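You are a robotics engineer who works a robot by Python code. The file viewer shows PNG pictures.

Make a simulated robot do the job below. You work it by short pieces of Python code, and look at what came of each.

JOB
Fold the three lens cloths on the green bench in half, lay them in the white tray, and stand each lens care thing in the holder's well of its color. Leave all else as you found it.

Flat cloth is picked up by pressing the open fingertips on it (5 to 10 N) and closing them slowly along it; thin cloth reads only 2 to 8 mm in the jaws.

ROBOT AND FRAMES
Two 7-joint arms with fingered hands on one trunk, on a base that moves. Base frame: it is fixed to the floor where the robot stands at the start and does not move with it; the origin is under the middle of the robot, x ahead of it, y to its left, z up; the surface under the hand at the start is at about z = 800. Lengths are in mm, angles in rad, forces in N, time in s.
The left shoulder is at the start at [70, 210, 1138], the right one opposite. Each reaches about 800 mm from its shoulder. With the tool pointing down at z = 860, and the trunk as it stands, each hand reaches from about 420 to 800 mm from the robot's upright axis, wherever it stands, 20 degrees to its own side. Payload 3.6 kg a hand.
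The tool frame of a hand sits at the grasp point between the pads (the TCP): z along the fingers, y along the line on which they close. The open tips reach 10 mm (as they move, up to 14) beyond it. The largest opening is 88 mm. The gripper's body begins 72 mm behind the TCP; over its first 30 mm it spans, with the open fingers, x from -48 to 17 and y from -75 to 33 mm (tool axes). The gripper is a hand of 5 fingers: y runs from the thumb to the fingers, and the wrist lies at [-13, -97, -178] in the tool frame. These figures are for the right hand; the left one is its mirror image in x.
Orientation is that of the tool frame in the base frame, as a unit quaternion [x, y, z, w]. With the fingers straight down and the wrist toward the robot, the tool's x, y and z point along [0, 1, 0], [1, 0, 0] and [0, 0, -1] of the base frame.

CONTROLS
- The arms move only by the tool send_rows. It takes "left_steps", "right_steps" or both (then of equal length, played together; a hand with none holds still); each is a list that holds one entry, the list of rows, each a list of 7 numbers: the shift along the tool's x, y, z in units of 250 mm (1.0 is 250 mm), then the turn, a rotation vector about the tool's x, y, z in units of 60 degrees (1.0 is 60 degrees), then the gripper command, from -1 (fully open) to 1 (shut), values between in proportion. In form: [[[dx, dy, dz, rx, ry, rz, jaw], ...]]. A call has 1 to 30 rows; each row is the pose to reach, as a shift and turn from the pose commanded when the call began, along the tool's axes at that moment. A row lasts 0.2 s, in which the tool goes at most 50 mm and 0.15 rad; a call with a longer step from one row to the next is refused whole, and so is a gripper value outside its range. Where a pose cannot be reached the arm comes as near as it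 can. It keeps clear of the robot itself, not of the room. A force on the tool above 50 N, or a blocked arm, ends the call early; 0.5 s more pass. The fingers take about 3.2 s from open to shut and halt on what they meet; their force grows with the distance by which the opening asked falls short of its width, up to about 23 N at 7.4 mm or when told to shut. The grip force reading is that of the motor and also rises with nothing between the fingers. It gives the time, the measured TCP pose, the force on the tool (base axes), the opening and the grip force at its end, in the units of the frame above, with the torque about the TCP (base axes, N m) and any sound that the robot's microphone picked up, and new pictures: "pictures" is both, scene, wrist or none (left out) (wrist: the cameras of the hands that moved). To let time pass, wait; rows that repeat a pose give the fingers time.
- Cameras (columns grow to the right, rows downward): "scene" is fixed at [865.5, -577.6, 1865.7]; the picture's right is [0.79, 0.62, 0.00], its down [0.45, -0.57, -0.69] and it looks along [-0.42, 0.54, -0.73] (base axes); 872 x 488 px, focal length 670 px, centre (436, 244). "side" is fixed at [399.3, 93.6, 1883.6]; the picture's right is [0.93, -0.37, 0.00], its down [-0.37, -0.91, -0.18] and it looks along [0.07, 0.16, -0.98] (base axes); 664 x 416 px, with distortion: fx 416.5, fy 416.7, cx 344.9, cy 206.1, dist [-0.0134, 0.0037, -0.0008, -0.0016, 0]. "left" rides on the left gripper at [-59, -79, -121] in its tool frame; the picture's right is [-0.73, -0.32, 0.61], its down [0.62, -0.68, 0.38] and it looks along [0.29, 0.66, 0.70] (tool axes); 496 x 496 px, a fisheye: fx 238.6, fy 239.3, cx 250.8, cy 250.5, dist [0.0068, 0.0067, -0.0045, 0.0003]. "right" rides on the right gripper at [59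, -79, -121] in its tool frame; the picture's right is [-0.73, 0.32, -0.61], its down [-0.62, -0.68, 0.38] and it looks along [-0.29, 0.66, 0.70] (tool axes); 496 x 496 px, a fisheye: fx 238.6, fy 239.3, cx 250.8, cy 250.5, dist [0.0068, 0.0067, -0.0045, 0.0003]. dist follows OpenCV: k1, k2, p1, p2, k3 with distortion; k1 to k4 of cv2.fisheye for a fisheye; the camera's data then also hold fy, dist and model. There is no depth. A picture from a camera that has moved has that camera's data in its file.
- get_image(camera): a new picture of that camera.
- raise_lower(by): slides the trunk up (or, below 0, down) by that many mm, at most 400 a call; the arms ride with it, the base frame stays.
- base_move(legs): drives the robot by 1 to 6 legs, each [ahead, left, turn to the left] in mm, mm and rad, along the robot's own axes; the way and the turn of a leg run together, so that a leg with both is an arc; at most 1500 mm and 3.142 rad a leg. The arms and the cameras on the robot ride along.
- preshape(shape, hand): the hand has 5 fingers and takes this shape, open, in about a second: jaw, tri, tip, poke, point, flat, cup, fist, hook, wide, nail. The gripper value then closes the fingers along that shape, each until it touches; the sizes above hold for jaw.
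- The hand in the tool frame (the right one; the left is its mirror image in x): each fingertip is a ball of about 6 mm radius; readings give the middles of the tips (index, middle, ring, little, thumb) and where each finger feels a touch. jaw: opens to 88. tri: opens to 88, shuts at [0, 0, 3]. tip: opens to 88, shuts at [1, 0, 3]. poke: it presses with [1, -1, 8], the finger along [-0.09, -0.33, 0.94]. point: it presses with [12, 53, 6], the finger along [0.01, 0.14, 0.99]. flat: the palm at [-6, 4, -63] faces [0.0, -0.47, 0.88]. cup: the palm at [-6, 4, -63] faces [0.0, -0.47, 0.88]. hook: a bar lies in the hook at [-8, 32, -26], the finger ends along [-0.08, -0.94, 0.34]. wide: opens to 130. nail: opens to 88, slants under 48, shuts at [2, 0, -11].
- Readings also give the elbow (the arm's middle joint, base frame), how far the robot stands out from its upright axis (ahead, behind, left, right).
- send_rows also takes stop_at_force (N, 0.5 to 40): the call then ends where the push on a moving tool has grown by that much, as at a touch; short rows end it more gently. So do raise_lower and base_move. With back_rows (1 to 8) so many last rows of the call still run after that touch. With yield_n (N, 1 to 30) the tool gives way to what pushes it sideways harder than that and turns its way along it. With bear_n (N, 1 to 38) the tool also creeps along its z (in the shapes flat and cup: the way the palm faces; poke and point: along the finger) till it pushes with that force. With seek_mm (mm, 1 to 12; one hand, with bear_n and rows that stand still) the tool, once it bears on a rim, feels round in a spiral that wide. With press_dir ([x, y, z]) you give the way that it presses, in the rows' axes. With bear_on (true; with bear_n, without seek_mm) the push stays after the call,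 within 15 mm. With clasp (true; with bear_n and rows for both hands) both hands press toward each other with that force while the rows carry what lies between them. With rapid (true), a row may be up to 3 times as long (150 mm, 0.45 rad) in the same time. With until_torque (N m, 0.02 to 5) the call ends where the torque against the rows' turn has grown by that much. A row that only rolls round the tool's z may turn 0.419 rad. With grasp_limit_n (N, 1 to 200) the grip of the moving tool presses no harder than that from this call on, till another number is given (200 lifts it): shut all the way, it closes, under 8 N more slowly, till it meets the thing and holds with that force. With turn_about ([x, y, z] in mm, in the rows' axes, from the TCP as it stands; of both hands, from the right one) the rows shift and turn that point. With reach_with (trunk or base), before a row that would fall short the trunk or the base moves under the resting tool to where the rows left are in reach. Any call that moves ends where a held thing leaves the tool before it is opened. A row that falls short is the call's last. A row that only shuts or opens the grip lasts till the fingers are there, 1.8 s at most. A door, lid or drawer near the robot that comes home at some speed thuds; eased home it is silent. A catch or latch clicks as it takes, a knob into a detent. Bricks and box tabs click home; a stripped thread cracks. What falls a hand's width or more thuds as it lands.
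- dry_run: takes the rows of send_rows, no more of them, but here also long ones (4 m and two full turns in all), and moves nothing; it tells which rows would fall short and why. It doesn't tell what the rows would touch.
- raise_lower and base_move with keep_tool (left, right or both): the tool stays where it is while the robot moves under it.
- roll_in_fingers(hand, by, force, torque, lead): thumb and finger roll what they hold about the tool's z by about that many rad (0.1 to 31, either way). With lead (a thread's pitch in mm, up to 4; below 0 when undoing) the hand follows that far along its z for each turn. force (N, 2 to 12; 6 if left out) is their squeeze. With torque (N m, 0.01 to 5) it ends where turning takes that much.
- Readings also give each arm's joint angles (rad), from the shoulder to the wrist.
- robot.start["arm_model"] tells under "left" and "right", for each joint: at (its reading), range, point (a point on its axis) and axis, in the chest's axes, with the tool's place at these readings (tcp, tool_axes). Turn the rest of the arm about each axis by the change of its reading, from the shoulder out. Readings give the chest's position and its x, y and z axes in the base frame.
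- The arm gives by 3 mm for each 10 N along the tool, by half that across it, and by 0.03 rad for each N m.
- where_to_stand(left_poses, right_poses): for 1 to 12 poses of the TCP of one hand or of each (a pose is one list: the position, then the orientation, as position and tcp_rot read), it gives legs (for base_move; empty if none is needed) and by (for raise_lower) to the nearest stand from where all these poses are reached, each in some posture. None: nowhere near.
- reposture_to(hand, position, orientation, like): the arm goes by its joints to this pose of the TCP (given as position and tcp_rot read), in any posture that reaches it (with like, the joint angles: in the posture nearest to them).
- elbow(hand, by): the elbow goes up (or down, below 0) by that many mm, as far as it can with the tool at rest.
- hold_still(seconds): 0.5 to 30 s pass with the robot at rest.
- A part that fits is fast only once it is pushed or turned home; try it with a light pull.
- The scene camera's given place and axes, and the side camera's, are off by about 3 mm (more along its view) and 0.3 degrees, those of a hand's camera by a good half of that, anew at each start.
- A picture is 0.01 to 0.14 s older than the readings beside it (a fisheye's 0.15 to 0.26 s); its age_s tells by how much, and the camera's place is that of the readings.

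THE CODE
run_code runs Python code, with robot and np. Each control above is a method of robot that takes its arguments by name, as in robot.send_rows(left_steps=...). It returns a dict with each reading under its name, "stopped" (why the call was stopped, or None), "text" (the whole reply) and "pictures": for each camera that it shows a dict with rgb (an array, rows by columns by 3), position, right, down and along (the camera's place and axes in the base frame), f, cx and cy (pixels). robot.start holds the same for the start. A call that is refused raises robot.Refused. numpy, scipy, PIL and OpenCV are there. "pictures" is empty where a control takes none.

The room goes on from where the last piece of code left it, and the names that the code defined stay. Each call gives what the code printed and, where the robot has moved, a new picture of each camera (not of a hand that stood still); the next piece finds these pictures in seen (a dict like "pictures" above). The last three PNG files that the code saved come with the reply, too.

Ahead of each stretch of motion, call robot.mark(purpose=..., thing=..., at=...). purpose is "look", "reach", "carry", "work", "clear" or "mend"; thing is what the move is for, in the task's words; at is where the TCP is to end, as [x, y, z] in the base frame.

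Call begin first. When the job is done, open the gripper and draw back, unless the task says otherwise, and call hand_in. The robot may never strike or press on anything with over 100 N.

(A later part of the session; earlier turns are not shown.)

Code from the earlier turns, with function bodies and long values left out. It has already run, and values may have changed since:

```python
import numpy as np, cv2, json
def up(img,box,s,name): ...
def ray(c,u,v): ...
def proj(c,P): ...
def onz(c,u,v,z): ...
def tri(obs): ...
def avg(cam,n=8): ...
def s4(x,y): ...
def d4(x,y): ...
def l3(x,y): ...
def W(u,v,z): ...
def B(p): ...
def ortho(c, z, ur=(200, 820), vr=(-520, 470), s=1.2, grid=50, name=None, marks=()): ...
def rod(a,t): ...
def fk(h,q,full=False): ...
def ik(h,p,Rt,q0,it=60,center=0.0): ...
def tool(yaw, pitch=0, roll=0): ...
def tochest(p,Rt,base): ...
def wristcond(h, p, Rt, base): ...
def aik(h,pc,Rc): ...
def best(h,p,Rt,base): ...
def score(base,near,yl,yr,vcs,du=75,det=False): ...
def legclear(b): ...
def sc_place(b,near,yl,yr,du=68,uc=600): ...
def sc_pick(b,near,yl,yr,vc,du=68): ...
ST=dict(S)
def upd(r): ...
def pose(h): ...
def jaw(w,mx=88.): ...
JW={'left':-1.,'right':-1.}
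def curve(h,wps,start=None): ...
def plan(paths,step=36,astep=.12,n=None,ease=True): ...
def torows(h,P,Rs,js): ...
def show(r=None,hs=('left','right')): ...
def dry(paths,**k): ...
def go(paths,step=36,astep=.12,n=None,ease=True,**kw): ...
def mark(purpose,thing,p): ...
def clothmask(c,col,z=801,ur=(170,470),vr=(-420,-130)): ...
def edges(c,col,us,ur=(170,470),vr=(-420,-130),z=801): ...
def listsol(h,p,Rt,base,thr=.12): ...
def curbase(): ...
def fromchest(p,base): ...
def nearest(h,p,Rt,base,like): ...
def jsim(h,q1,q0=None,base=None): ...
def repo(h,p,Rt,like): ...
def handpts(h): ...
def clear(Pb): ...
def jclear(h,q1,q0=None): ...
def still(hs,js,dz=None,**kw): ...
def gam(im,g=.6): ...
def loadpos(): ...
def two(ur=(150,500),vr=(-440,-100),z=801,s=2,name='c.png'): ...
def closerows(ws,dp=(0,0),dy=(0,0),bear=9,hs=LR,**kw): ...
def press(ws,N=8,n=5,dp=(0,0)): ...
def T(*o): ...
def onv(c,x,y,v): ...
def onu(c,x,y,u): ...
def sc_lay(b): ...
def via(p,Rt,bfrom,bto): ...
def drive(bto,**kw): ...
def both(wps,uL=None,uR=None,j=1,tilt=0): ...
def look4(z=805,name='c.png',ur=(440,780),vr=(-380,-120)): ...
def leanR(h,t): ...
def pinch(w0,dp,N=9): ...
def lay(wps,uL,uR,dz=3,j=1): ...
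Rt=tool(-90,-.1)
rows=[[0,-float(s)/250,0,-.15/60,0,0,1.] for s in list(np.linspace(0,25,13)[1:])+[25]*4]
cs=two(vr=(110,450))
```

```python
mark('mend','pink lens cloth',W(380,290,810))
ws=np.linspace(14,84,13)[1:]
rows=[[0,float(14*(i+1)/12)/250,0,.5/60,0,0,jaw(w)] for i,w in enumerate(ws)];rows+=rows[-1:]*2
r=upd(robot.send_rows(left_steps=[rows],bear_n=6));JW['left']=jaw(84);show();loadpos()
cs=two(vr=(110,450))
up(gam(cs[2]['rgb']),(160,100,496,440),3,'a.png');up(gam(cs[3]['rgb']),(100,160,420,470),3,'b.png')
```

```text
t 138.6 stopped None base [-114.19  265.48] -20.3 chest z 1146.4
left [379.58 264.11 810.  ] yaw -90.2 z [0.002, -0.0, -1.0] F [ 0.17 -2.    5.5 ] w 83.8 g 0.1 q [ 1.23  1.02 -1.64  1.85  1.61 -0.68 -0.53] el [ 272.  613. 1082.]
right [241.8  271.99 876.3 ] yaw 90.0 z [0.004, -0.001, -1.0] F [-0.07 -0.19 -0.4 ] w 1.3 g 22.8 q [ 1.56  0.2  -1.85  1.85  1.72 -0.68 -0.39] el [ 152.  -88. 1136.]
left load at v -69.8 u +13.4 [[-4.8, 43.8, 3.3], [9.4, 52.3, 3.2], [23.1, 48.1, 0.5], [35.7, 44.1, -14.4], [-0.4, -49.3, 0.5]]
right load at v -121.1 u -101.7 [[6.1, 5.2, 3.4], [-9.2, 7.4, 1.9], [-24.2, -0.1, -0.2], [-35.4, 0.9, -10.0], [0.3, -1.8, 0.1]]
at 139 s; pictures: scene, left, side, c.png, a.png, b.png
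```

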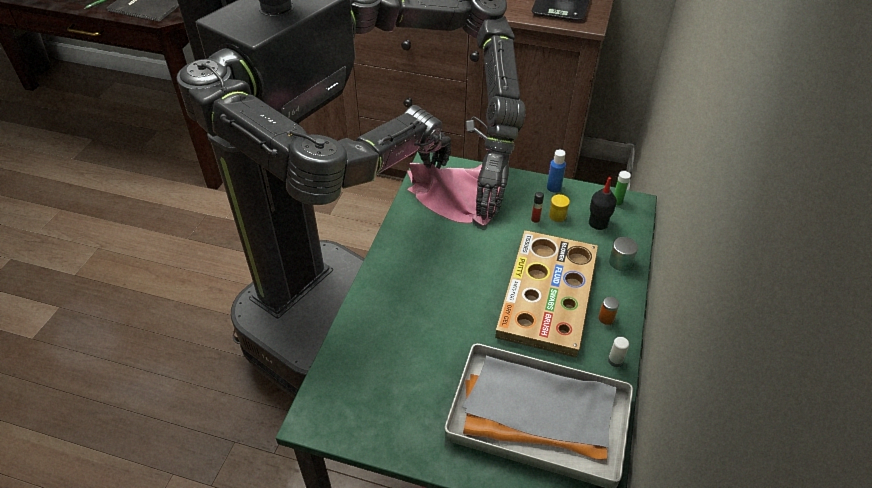

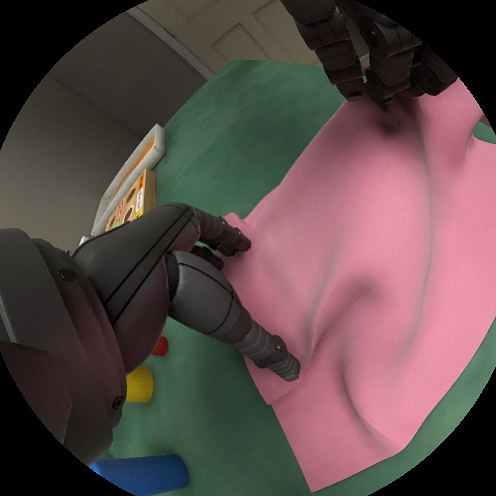

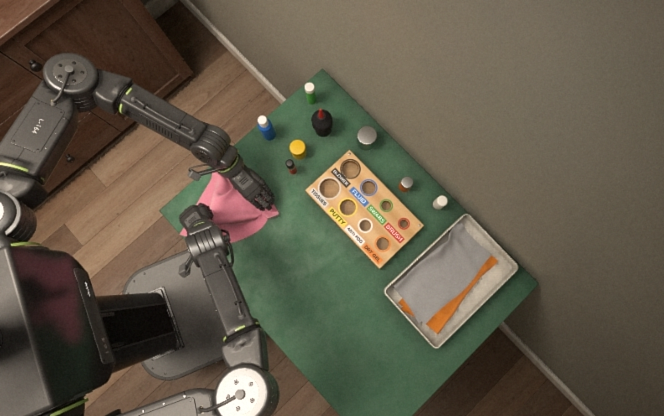

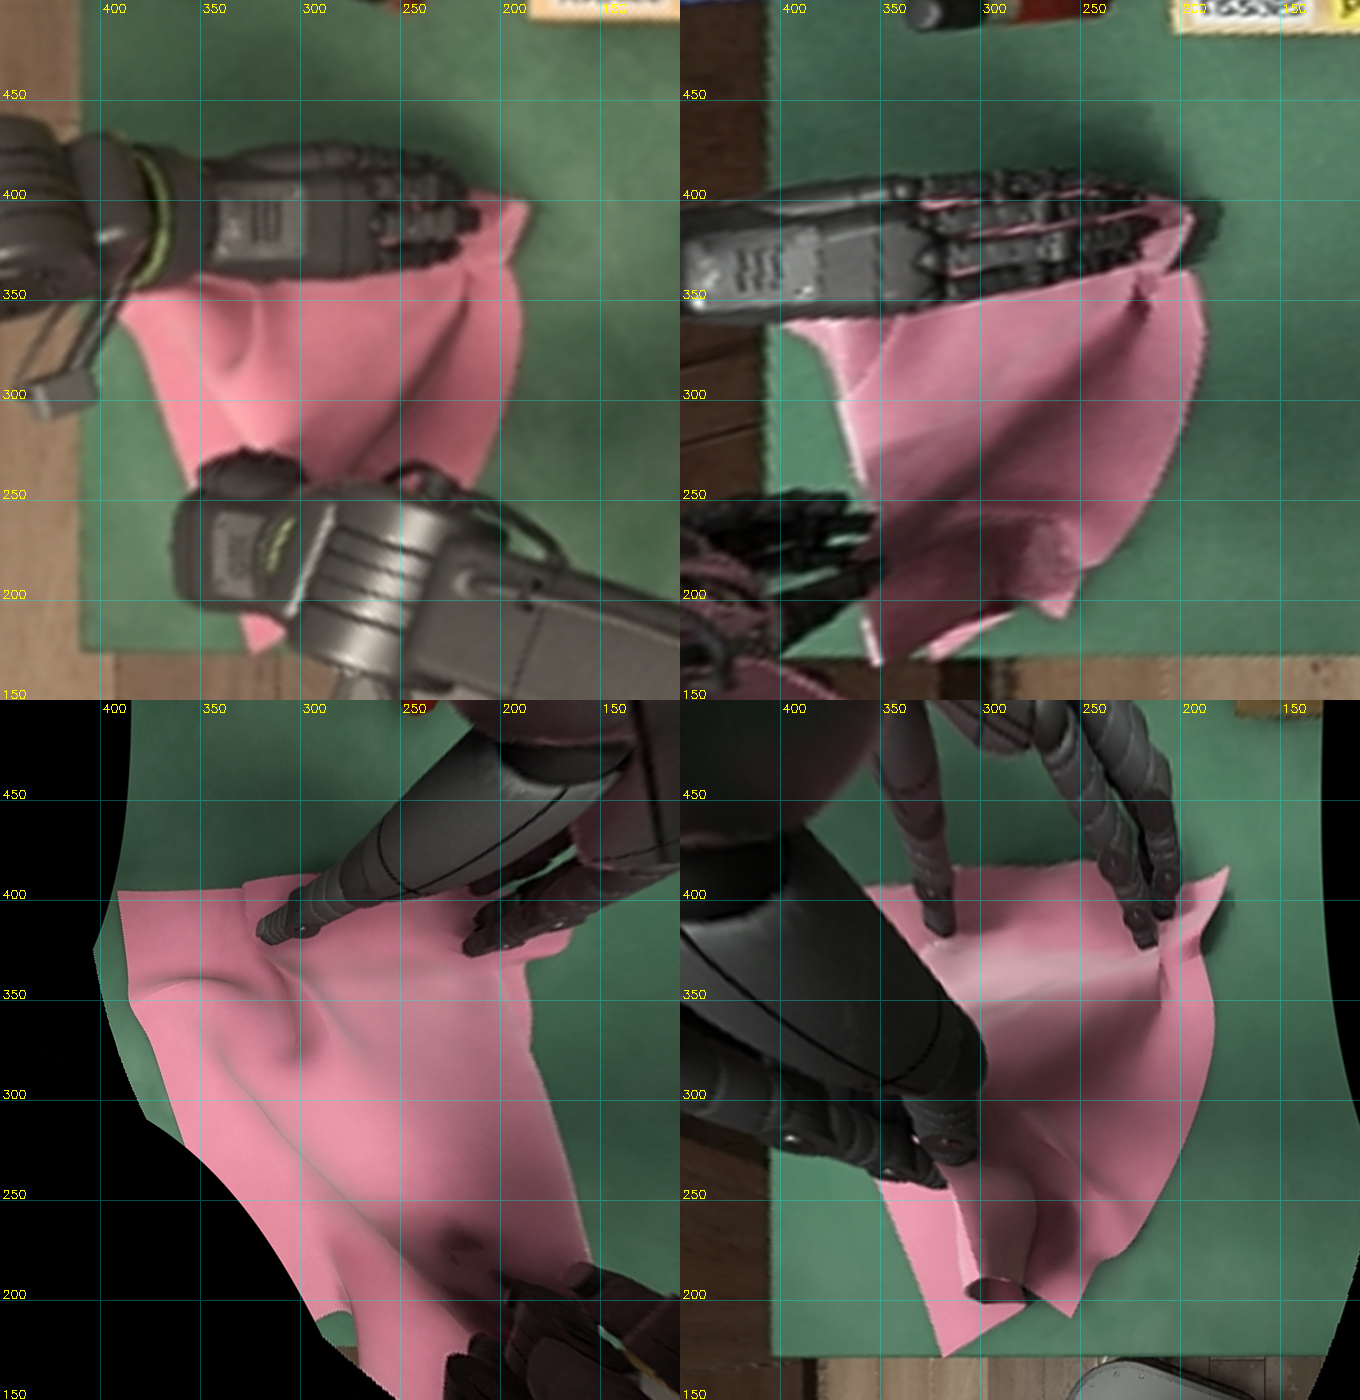

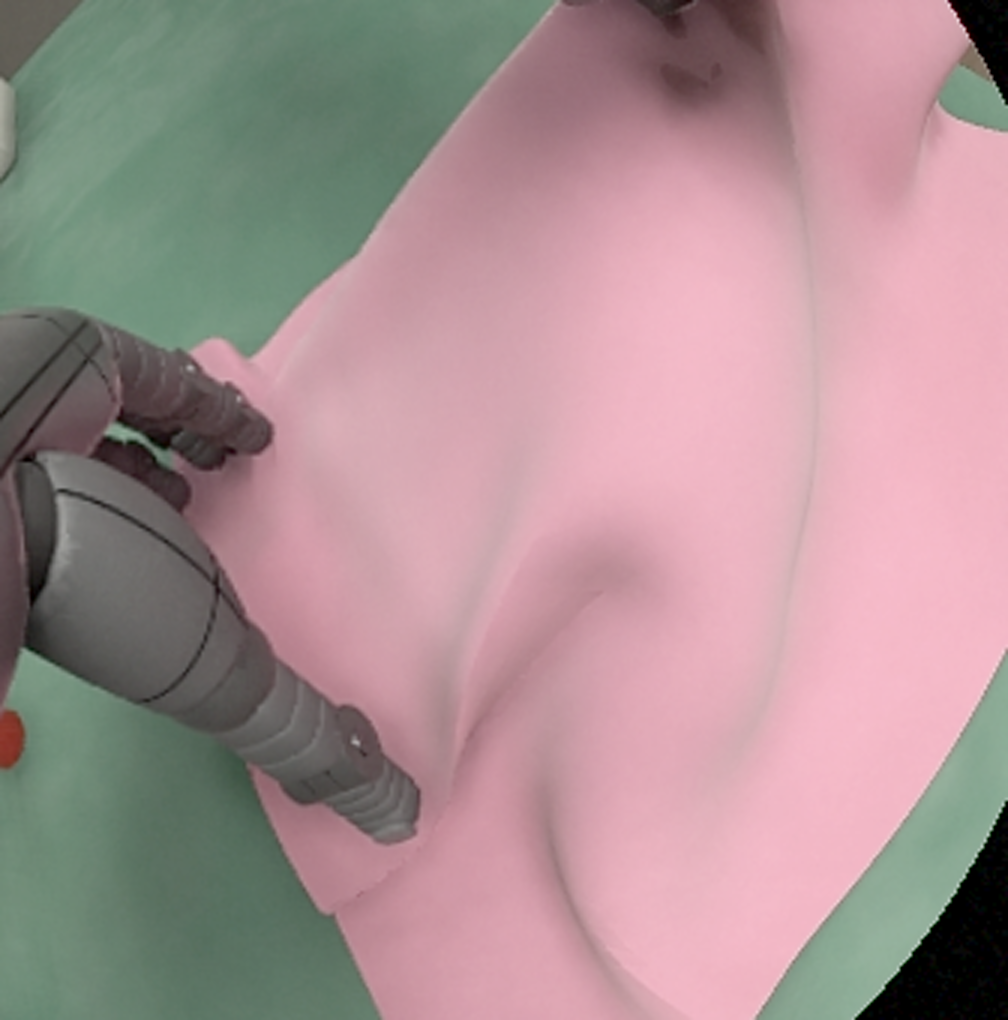

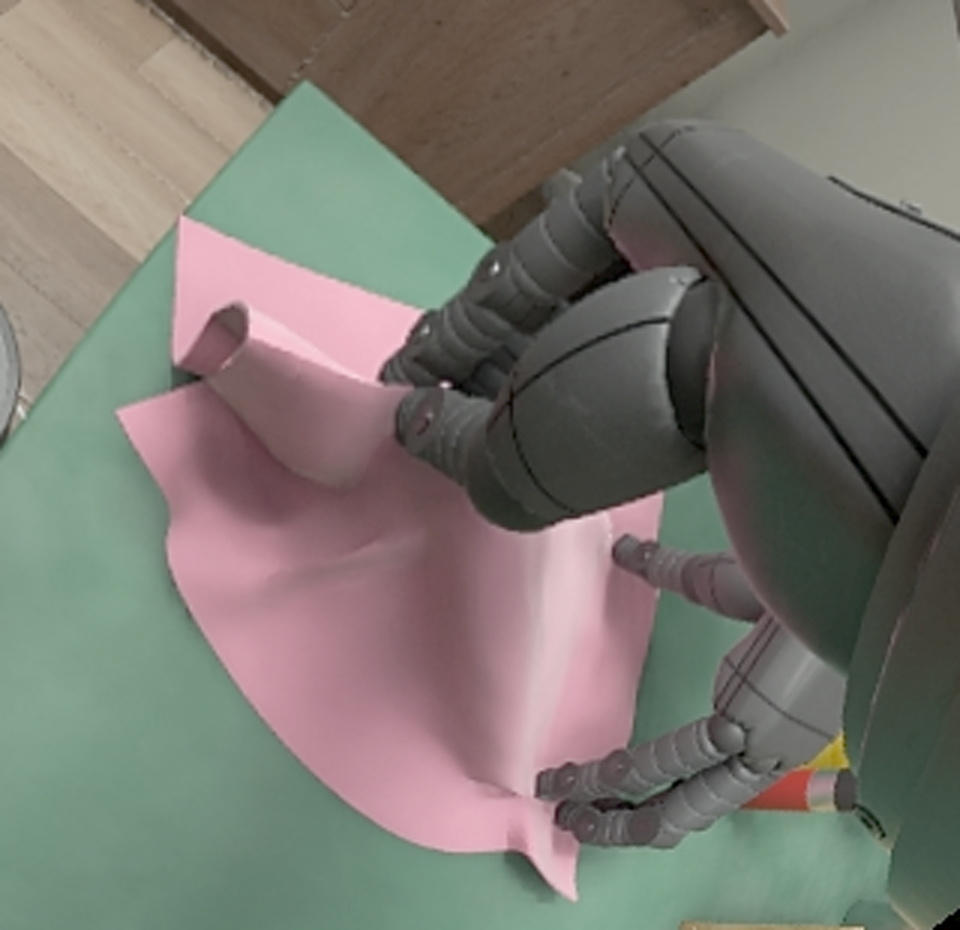

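```python
Rt=tool(-90,-.1)
r=go({'left':[(W(379,265,826),None,jaw(84)),(W(376,285,828),Rt,jaw(56)),(W(375,285,815),Rt,jaw(56))],
      'right':[(W(242,272,876),None,1),(W(246,275,877),None,1),(W(247,276,877),None,1)]},step=10,astep=.1)
r=still(['left'],[jaw(56)]*5,dz=[3,4,4,4,4],bear_n=7);show();loadpos()
cs=two(vr=(110,450))
up(gam(cs[2]['rgb']),(160,100,496,440),3,'a.png');up(gam(cs[3]['rgb']),(100,160,420,470),3,'b.png')
```

```text
t 142.7 stopped None base [-114.19  265.48] -20.3 chest z 1146.3
left [375.01 285.71 811.  ] yaw -90.3 z [0.002, 0.008, -1.0] F [-0.03 -1.17  7.  ] w 47.5 g 0.7 q [ 1.21  1.08 -1.63  1.88  1.62 -0.69 -0.57] el [ 261.  628. 1085.]
right [246.53 276.03 877.2 ] yaw 90.0 z [0.004, -0.001, -1.0] F [ 0.21 -0.3   0.5 ] w 1.3 g 23.0 q [ 1.56  0.18 -1.84  1.83  1.73 -0.69 -0.41] el [ 154.  -84. 1134.]
left load at v +2.9 u -3.5 [[-5.0, 28.2, 4.0], [8.7, 30.2, 2.9], [22.9, 23.0, 0.3], [36.4, 24.4, -10.5], [-0.1, -31.9, 3.4]]
right load at v -3.9 u -44.6 [[6.1, 5.2, 3.4], [-9.2, 7.4, 1.9], [-23.1, -0.9, 0.5], [-35.4, 0.9, -10.0], [0.3, -1.8, 0.1]]
at 143 s; pictures: scene, right, left, side, c.png, a.png, b.png
```

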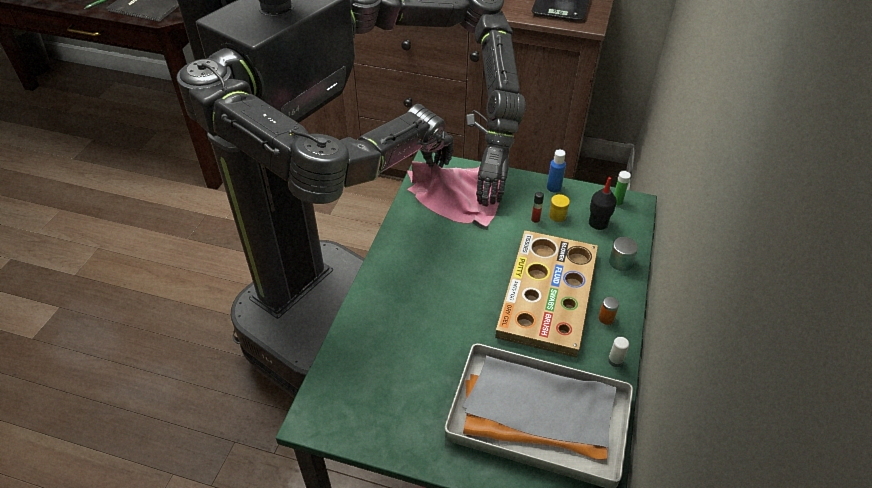

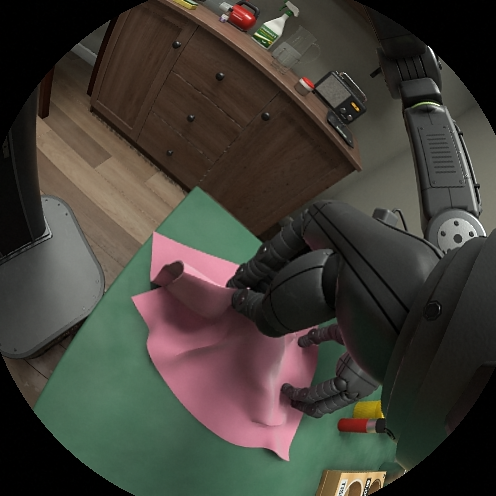

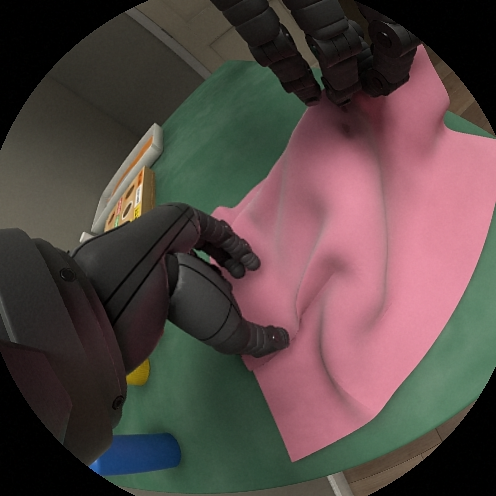

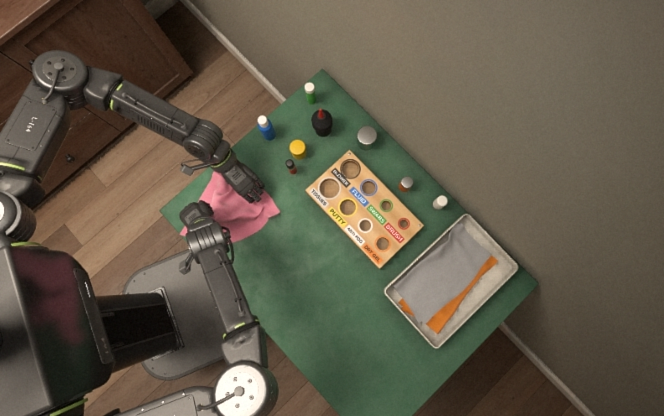

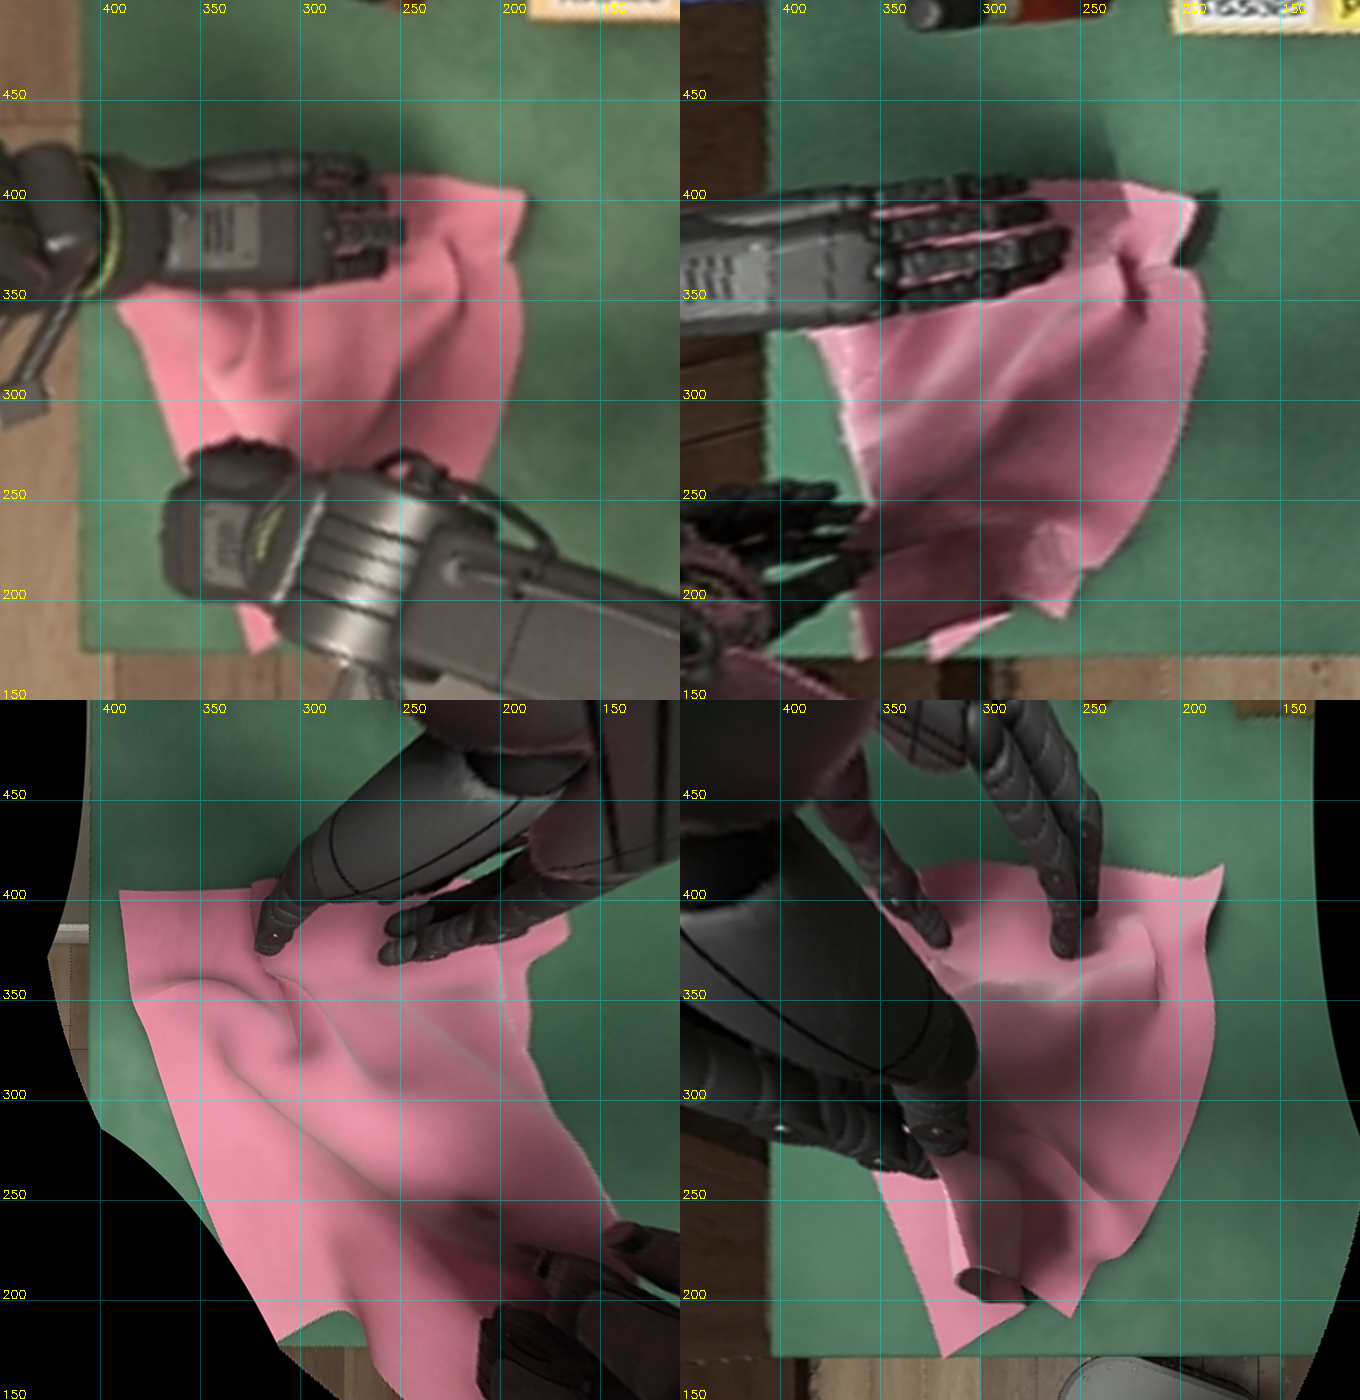

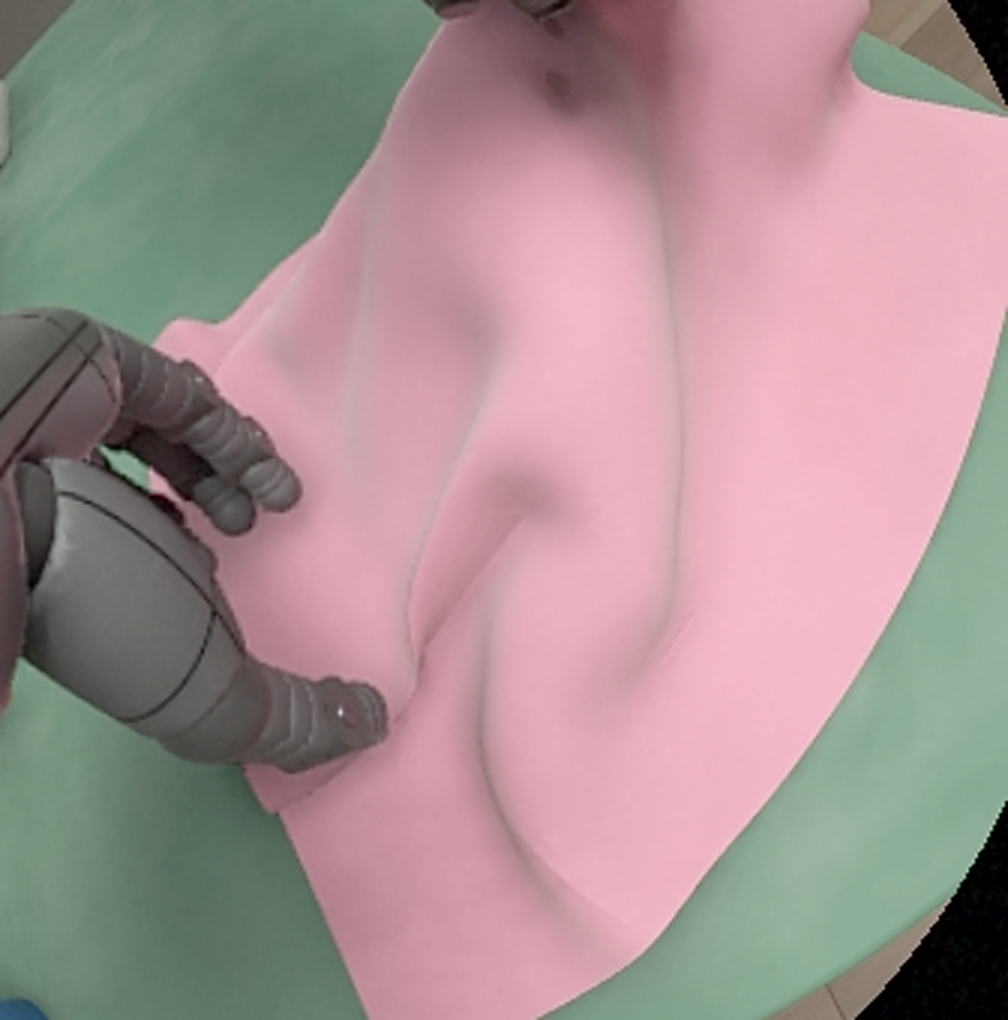

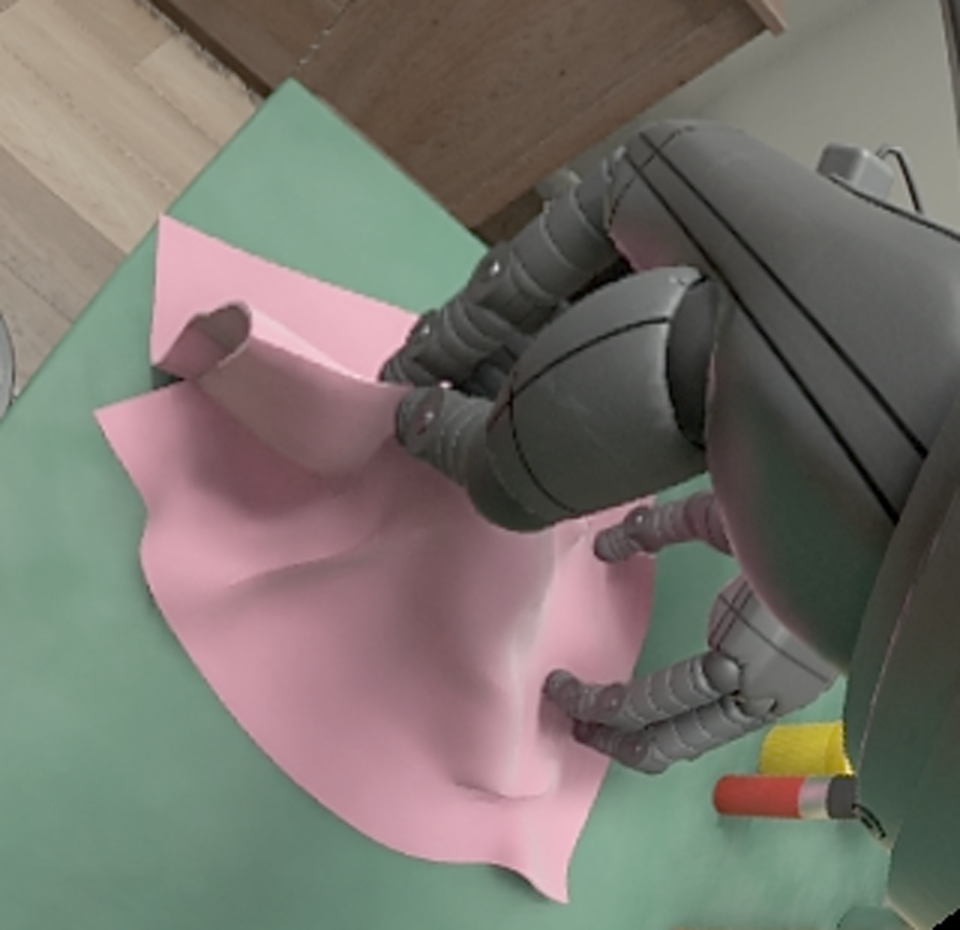

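```python
rows=[[0,-float(s)/250,0,.2/60,0,0,1.] for s in list(np.linspace(0,31,12)[1:])+[31]*4]
r=upd(robot.send_rows(left_steps=[rows],bear_n=7));JW['left']=1.;show();loadpos()
cs=two(vr=(110,450))
up(gam(cs[2]['rgb']),(160,100,496,440),3,'a.png');up(gam(cs[3]['rgb']),(100,160,420,470),3,'b.png')
```

```text
t 146.3 stopped None base [-114.15  265.57] -20.2 chest z 1146.4
left [372.79 316.49 812.7 ] yaw -90.0 z [-0.005, 0.005, -1.0] F [-6.15 -3.59  7.8 ] w 0.0 g 22.7 q [ 1.18  1.17 -1.61  1.9   1.7  -0.7  -0.67] el [ 244.  650. 1090.]
right [246.82 276.24 876.8 ] yaw 90.0 z [0.004, -0.001, -1.0] F [ 1.58  0.45 -1.2 ] w 1.0 g 22.9 q [ 1.55  0.18 -1.84  1.82  1.73 -0.69 -0.41] el [ 154.  -84. 1134.]
left load at v -6.9 u +0.0 [[-7.0, 10.9, 5.2], [8.8, 2.7, 2.8], [23.1, -1.3, -1.0], [36.0, 1.3, -9.9], [-1.2, 6.7, -3.2]]
right load at v -32.3 u +58.9 [[6.1, 5.2, 3.4], [-9.2, 7.4, 1.9], [-24.4, 1.7, 1.3], [-35.4, 0.9, -10.0], [0.3, -1.8, 0.1]]
at 146 s; pictures: scene, left, side, c.png, a.png, b.png
```

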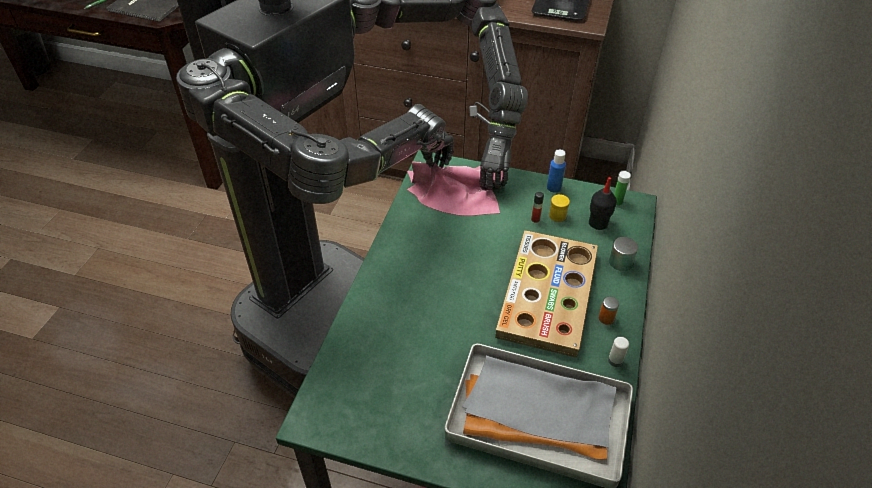

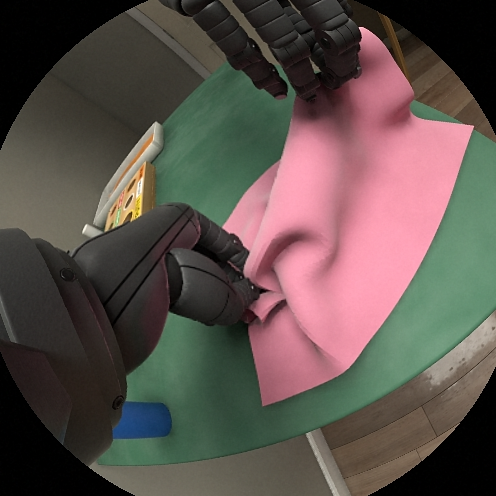

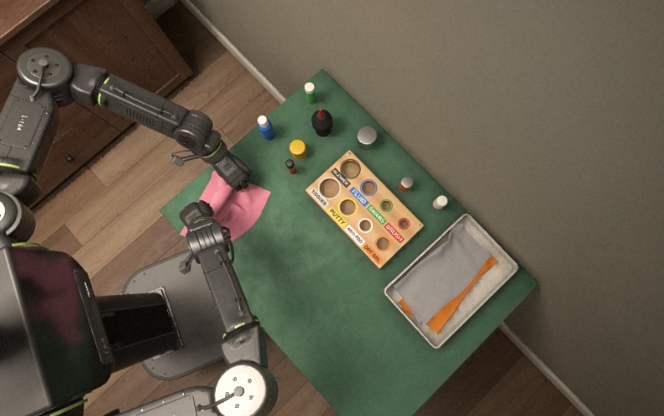

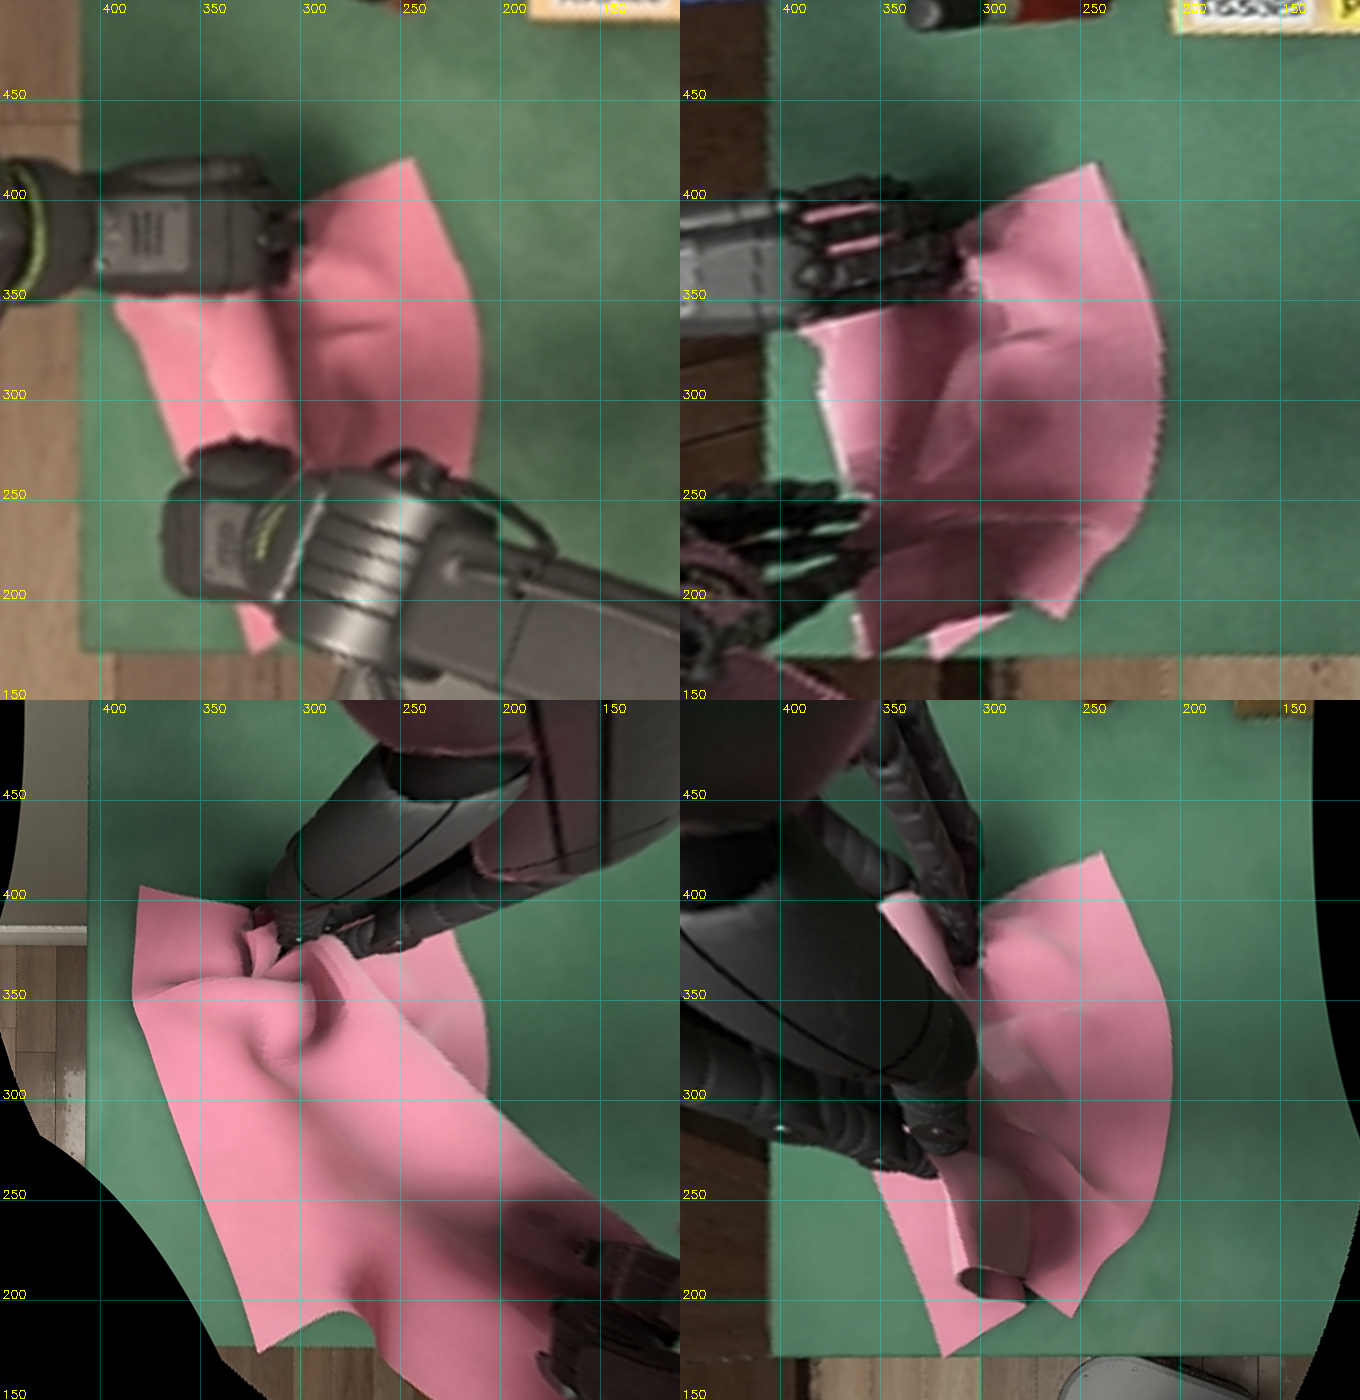

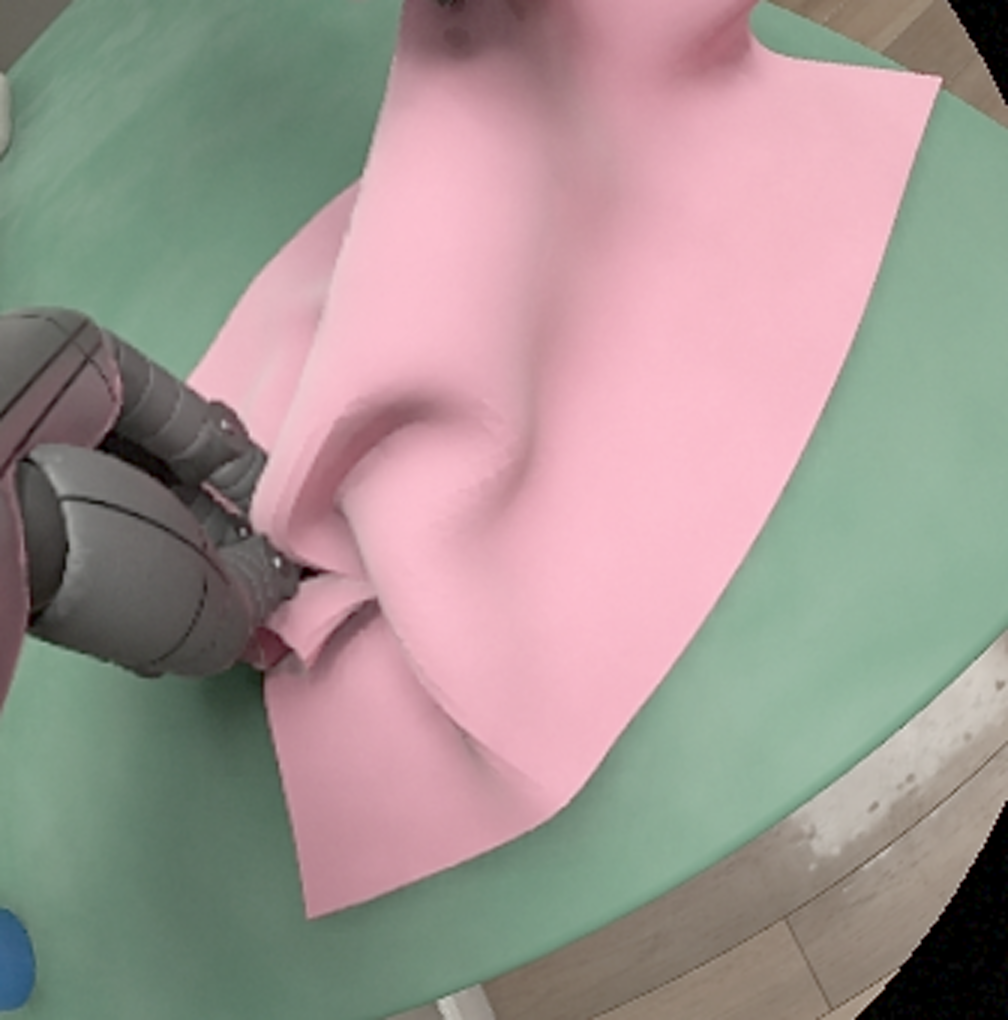

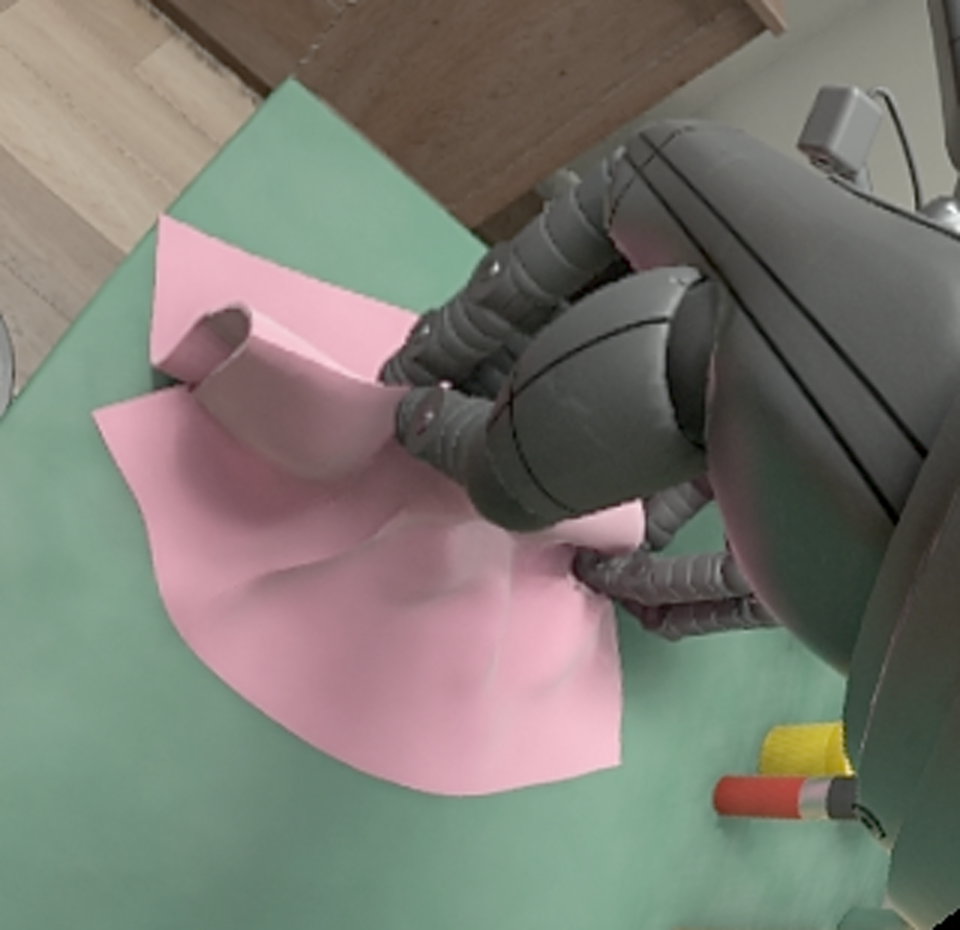

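```python
r=go({'left':[(W(371,314,822),None,1),(W(378,298,848),tool(-90),1),(W(386,282,872),None,1)]},step=9);show();print(ST['left_fingertips'],ST['right_fingertips'])
cs=two(vr=(110,450))
up(gam(cs[2]['rgb']),(160,100,496,440),3,'a.png');up(gam(cs[3]['rgb']),(100,160,420,470),3,'b.png')
```

```text
t 148.8 stopped None base [-114.19  265.48] -20.3 chest z 1146.3
left [387.65 282.86 868.3 ] yaw -90.0 z [-0.002, 0.011, -1.0] F [-0.45  0.5  -1.  ] w 0.0 g 22.5 q [ 1.29  1.1  -1.54  1.91  1.69 -0.83 -0.53] el [ 262.  632. 1102.]
right [247.36 276.24 876.8 ] yaw 90.0 z [0.004, -0.001, -1.0] F [ 0.87 -0.24 -0.4 ] w 1.0 g 23.0 q [ 1.56  0.18 -1.84  1.83  1.73 -0.69 -0.41] el [ 154.  -84. 1134.]
[[-7.0, 10.9, 5.2], [7.7, 3.8, 3.0], [23.1, -1.3, -1.0], [36.0, 1.3, -9.9], [-1.2, 6.7, -3.2]] [[6.1, 5.2, 3.4], [-9.2, 7.4, 1.9], [-22.3, -1.1, -0.4], [-35.4, 0.9, -10.0], [0.3, -1.8, 0.1]]
at 149 s; pictures: scene, left, side, c.png, a.png, b.png
```

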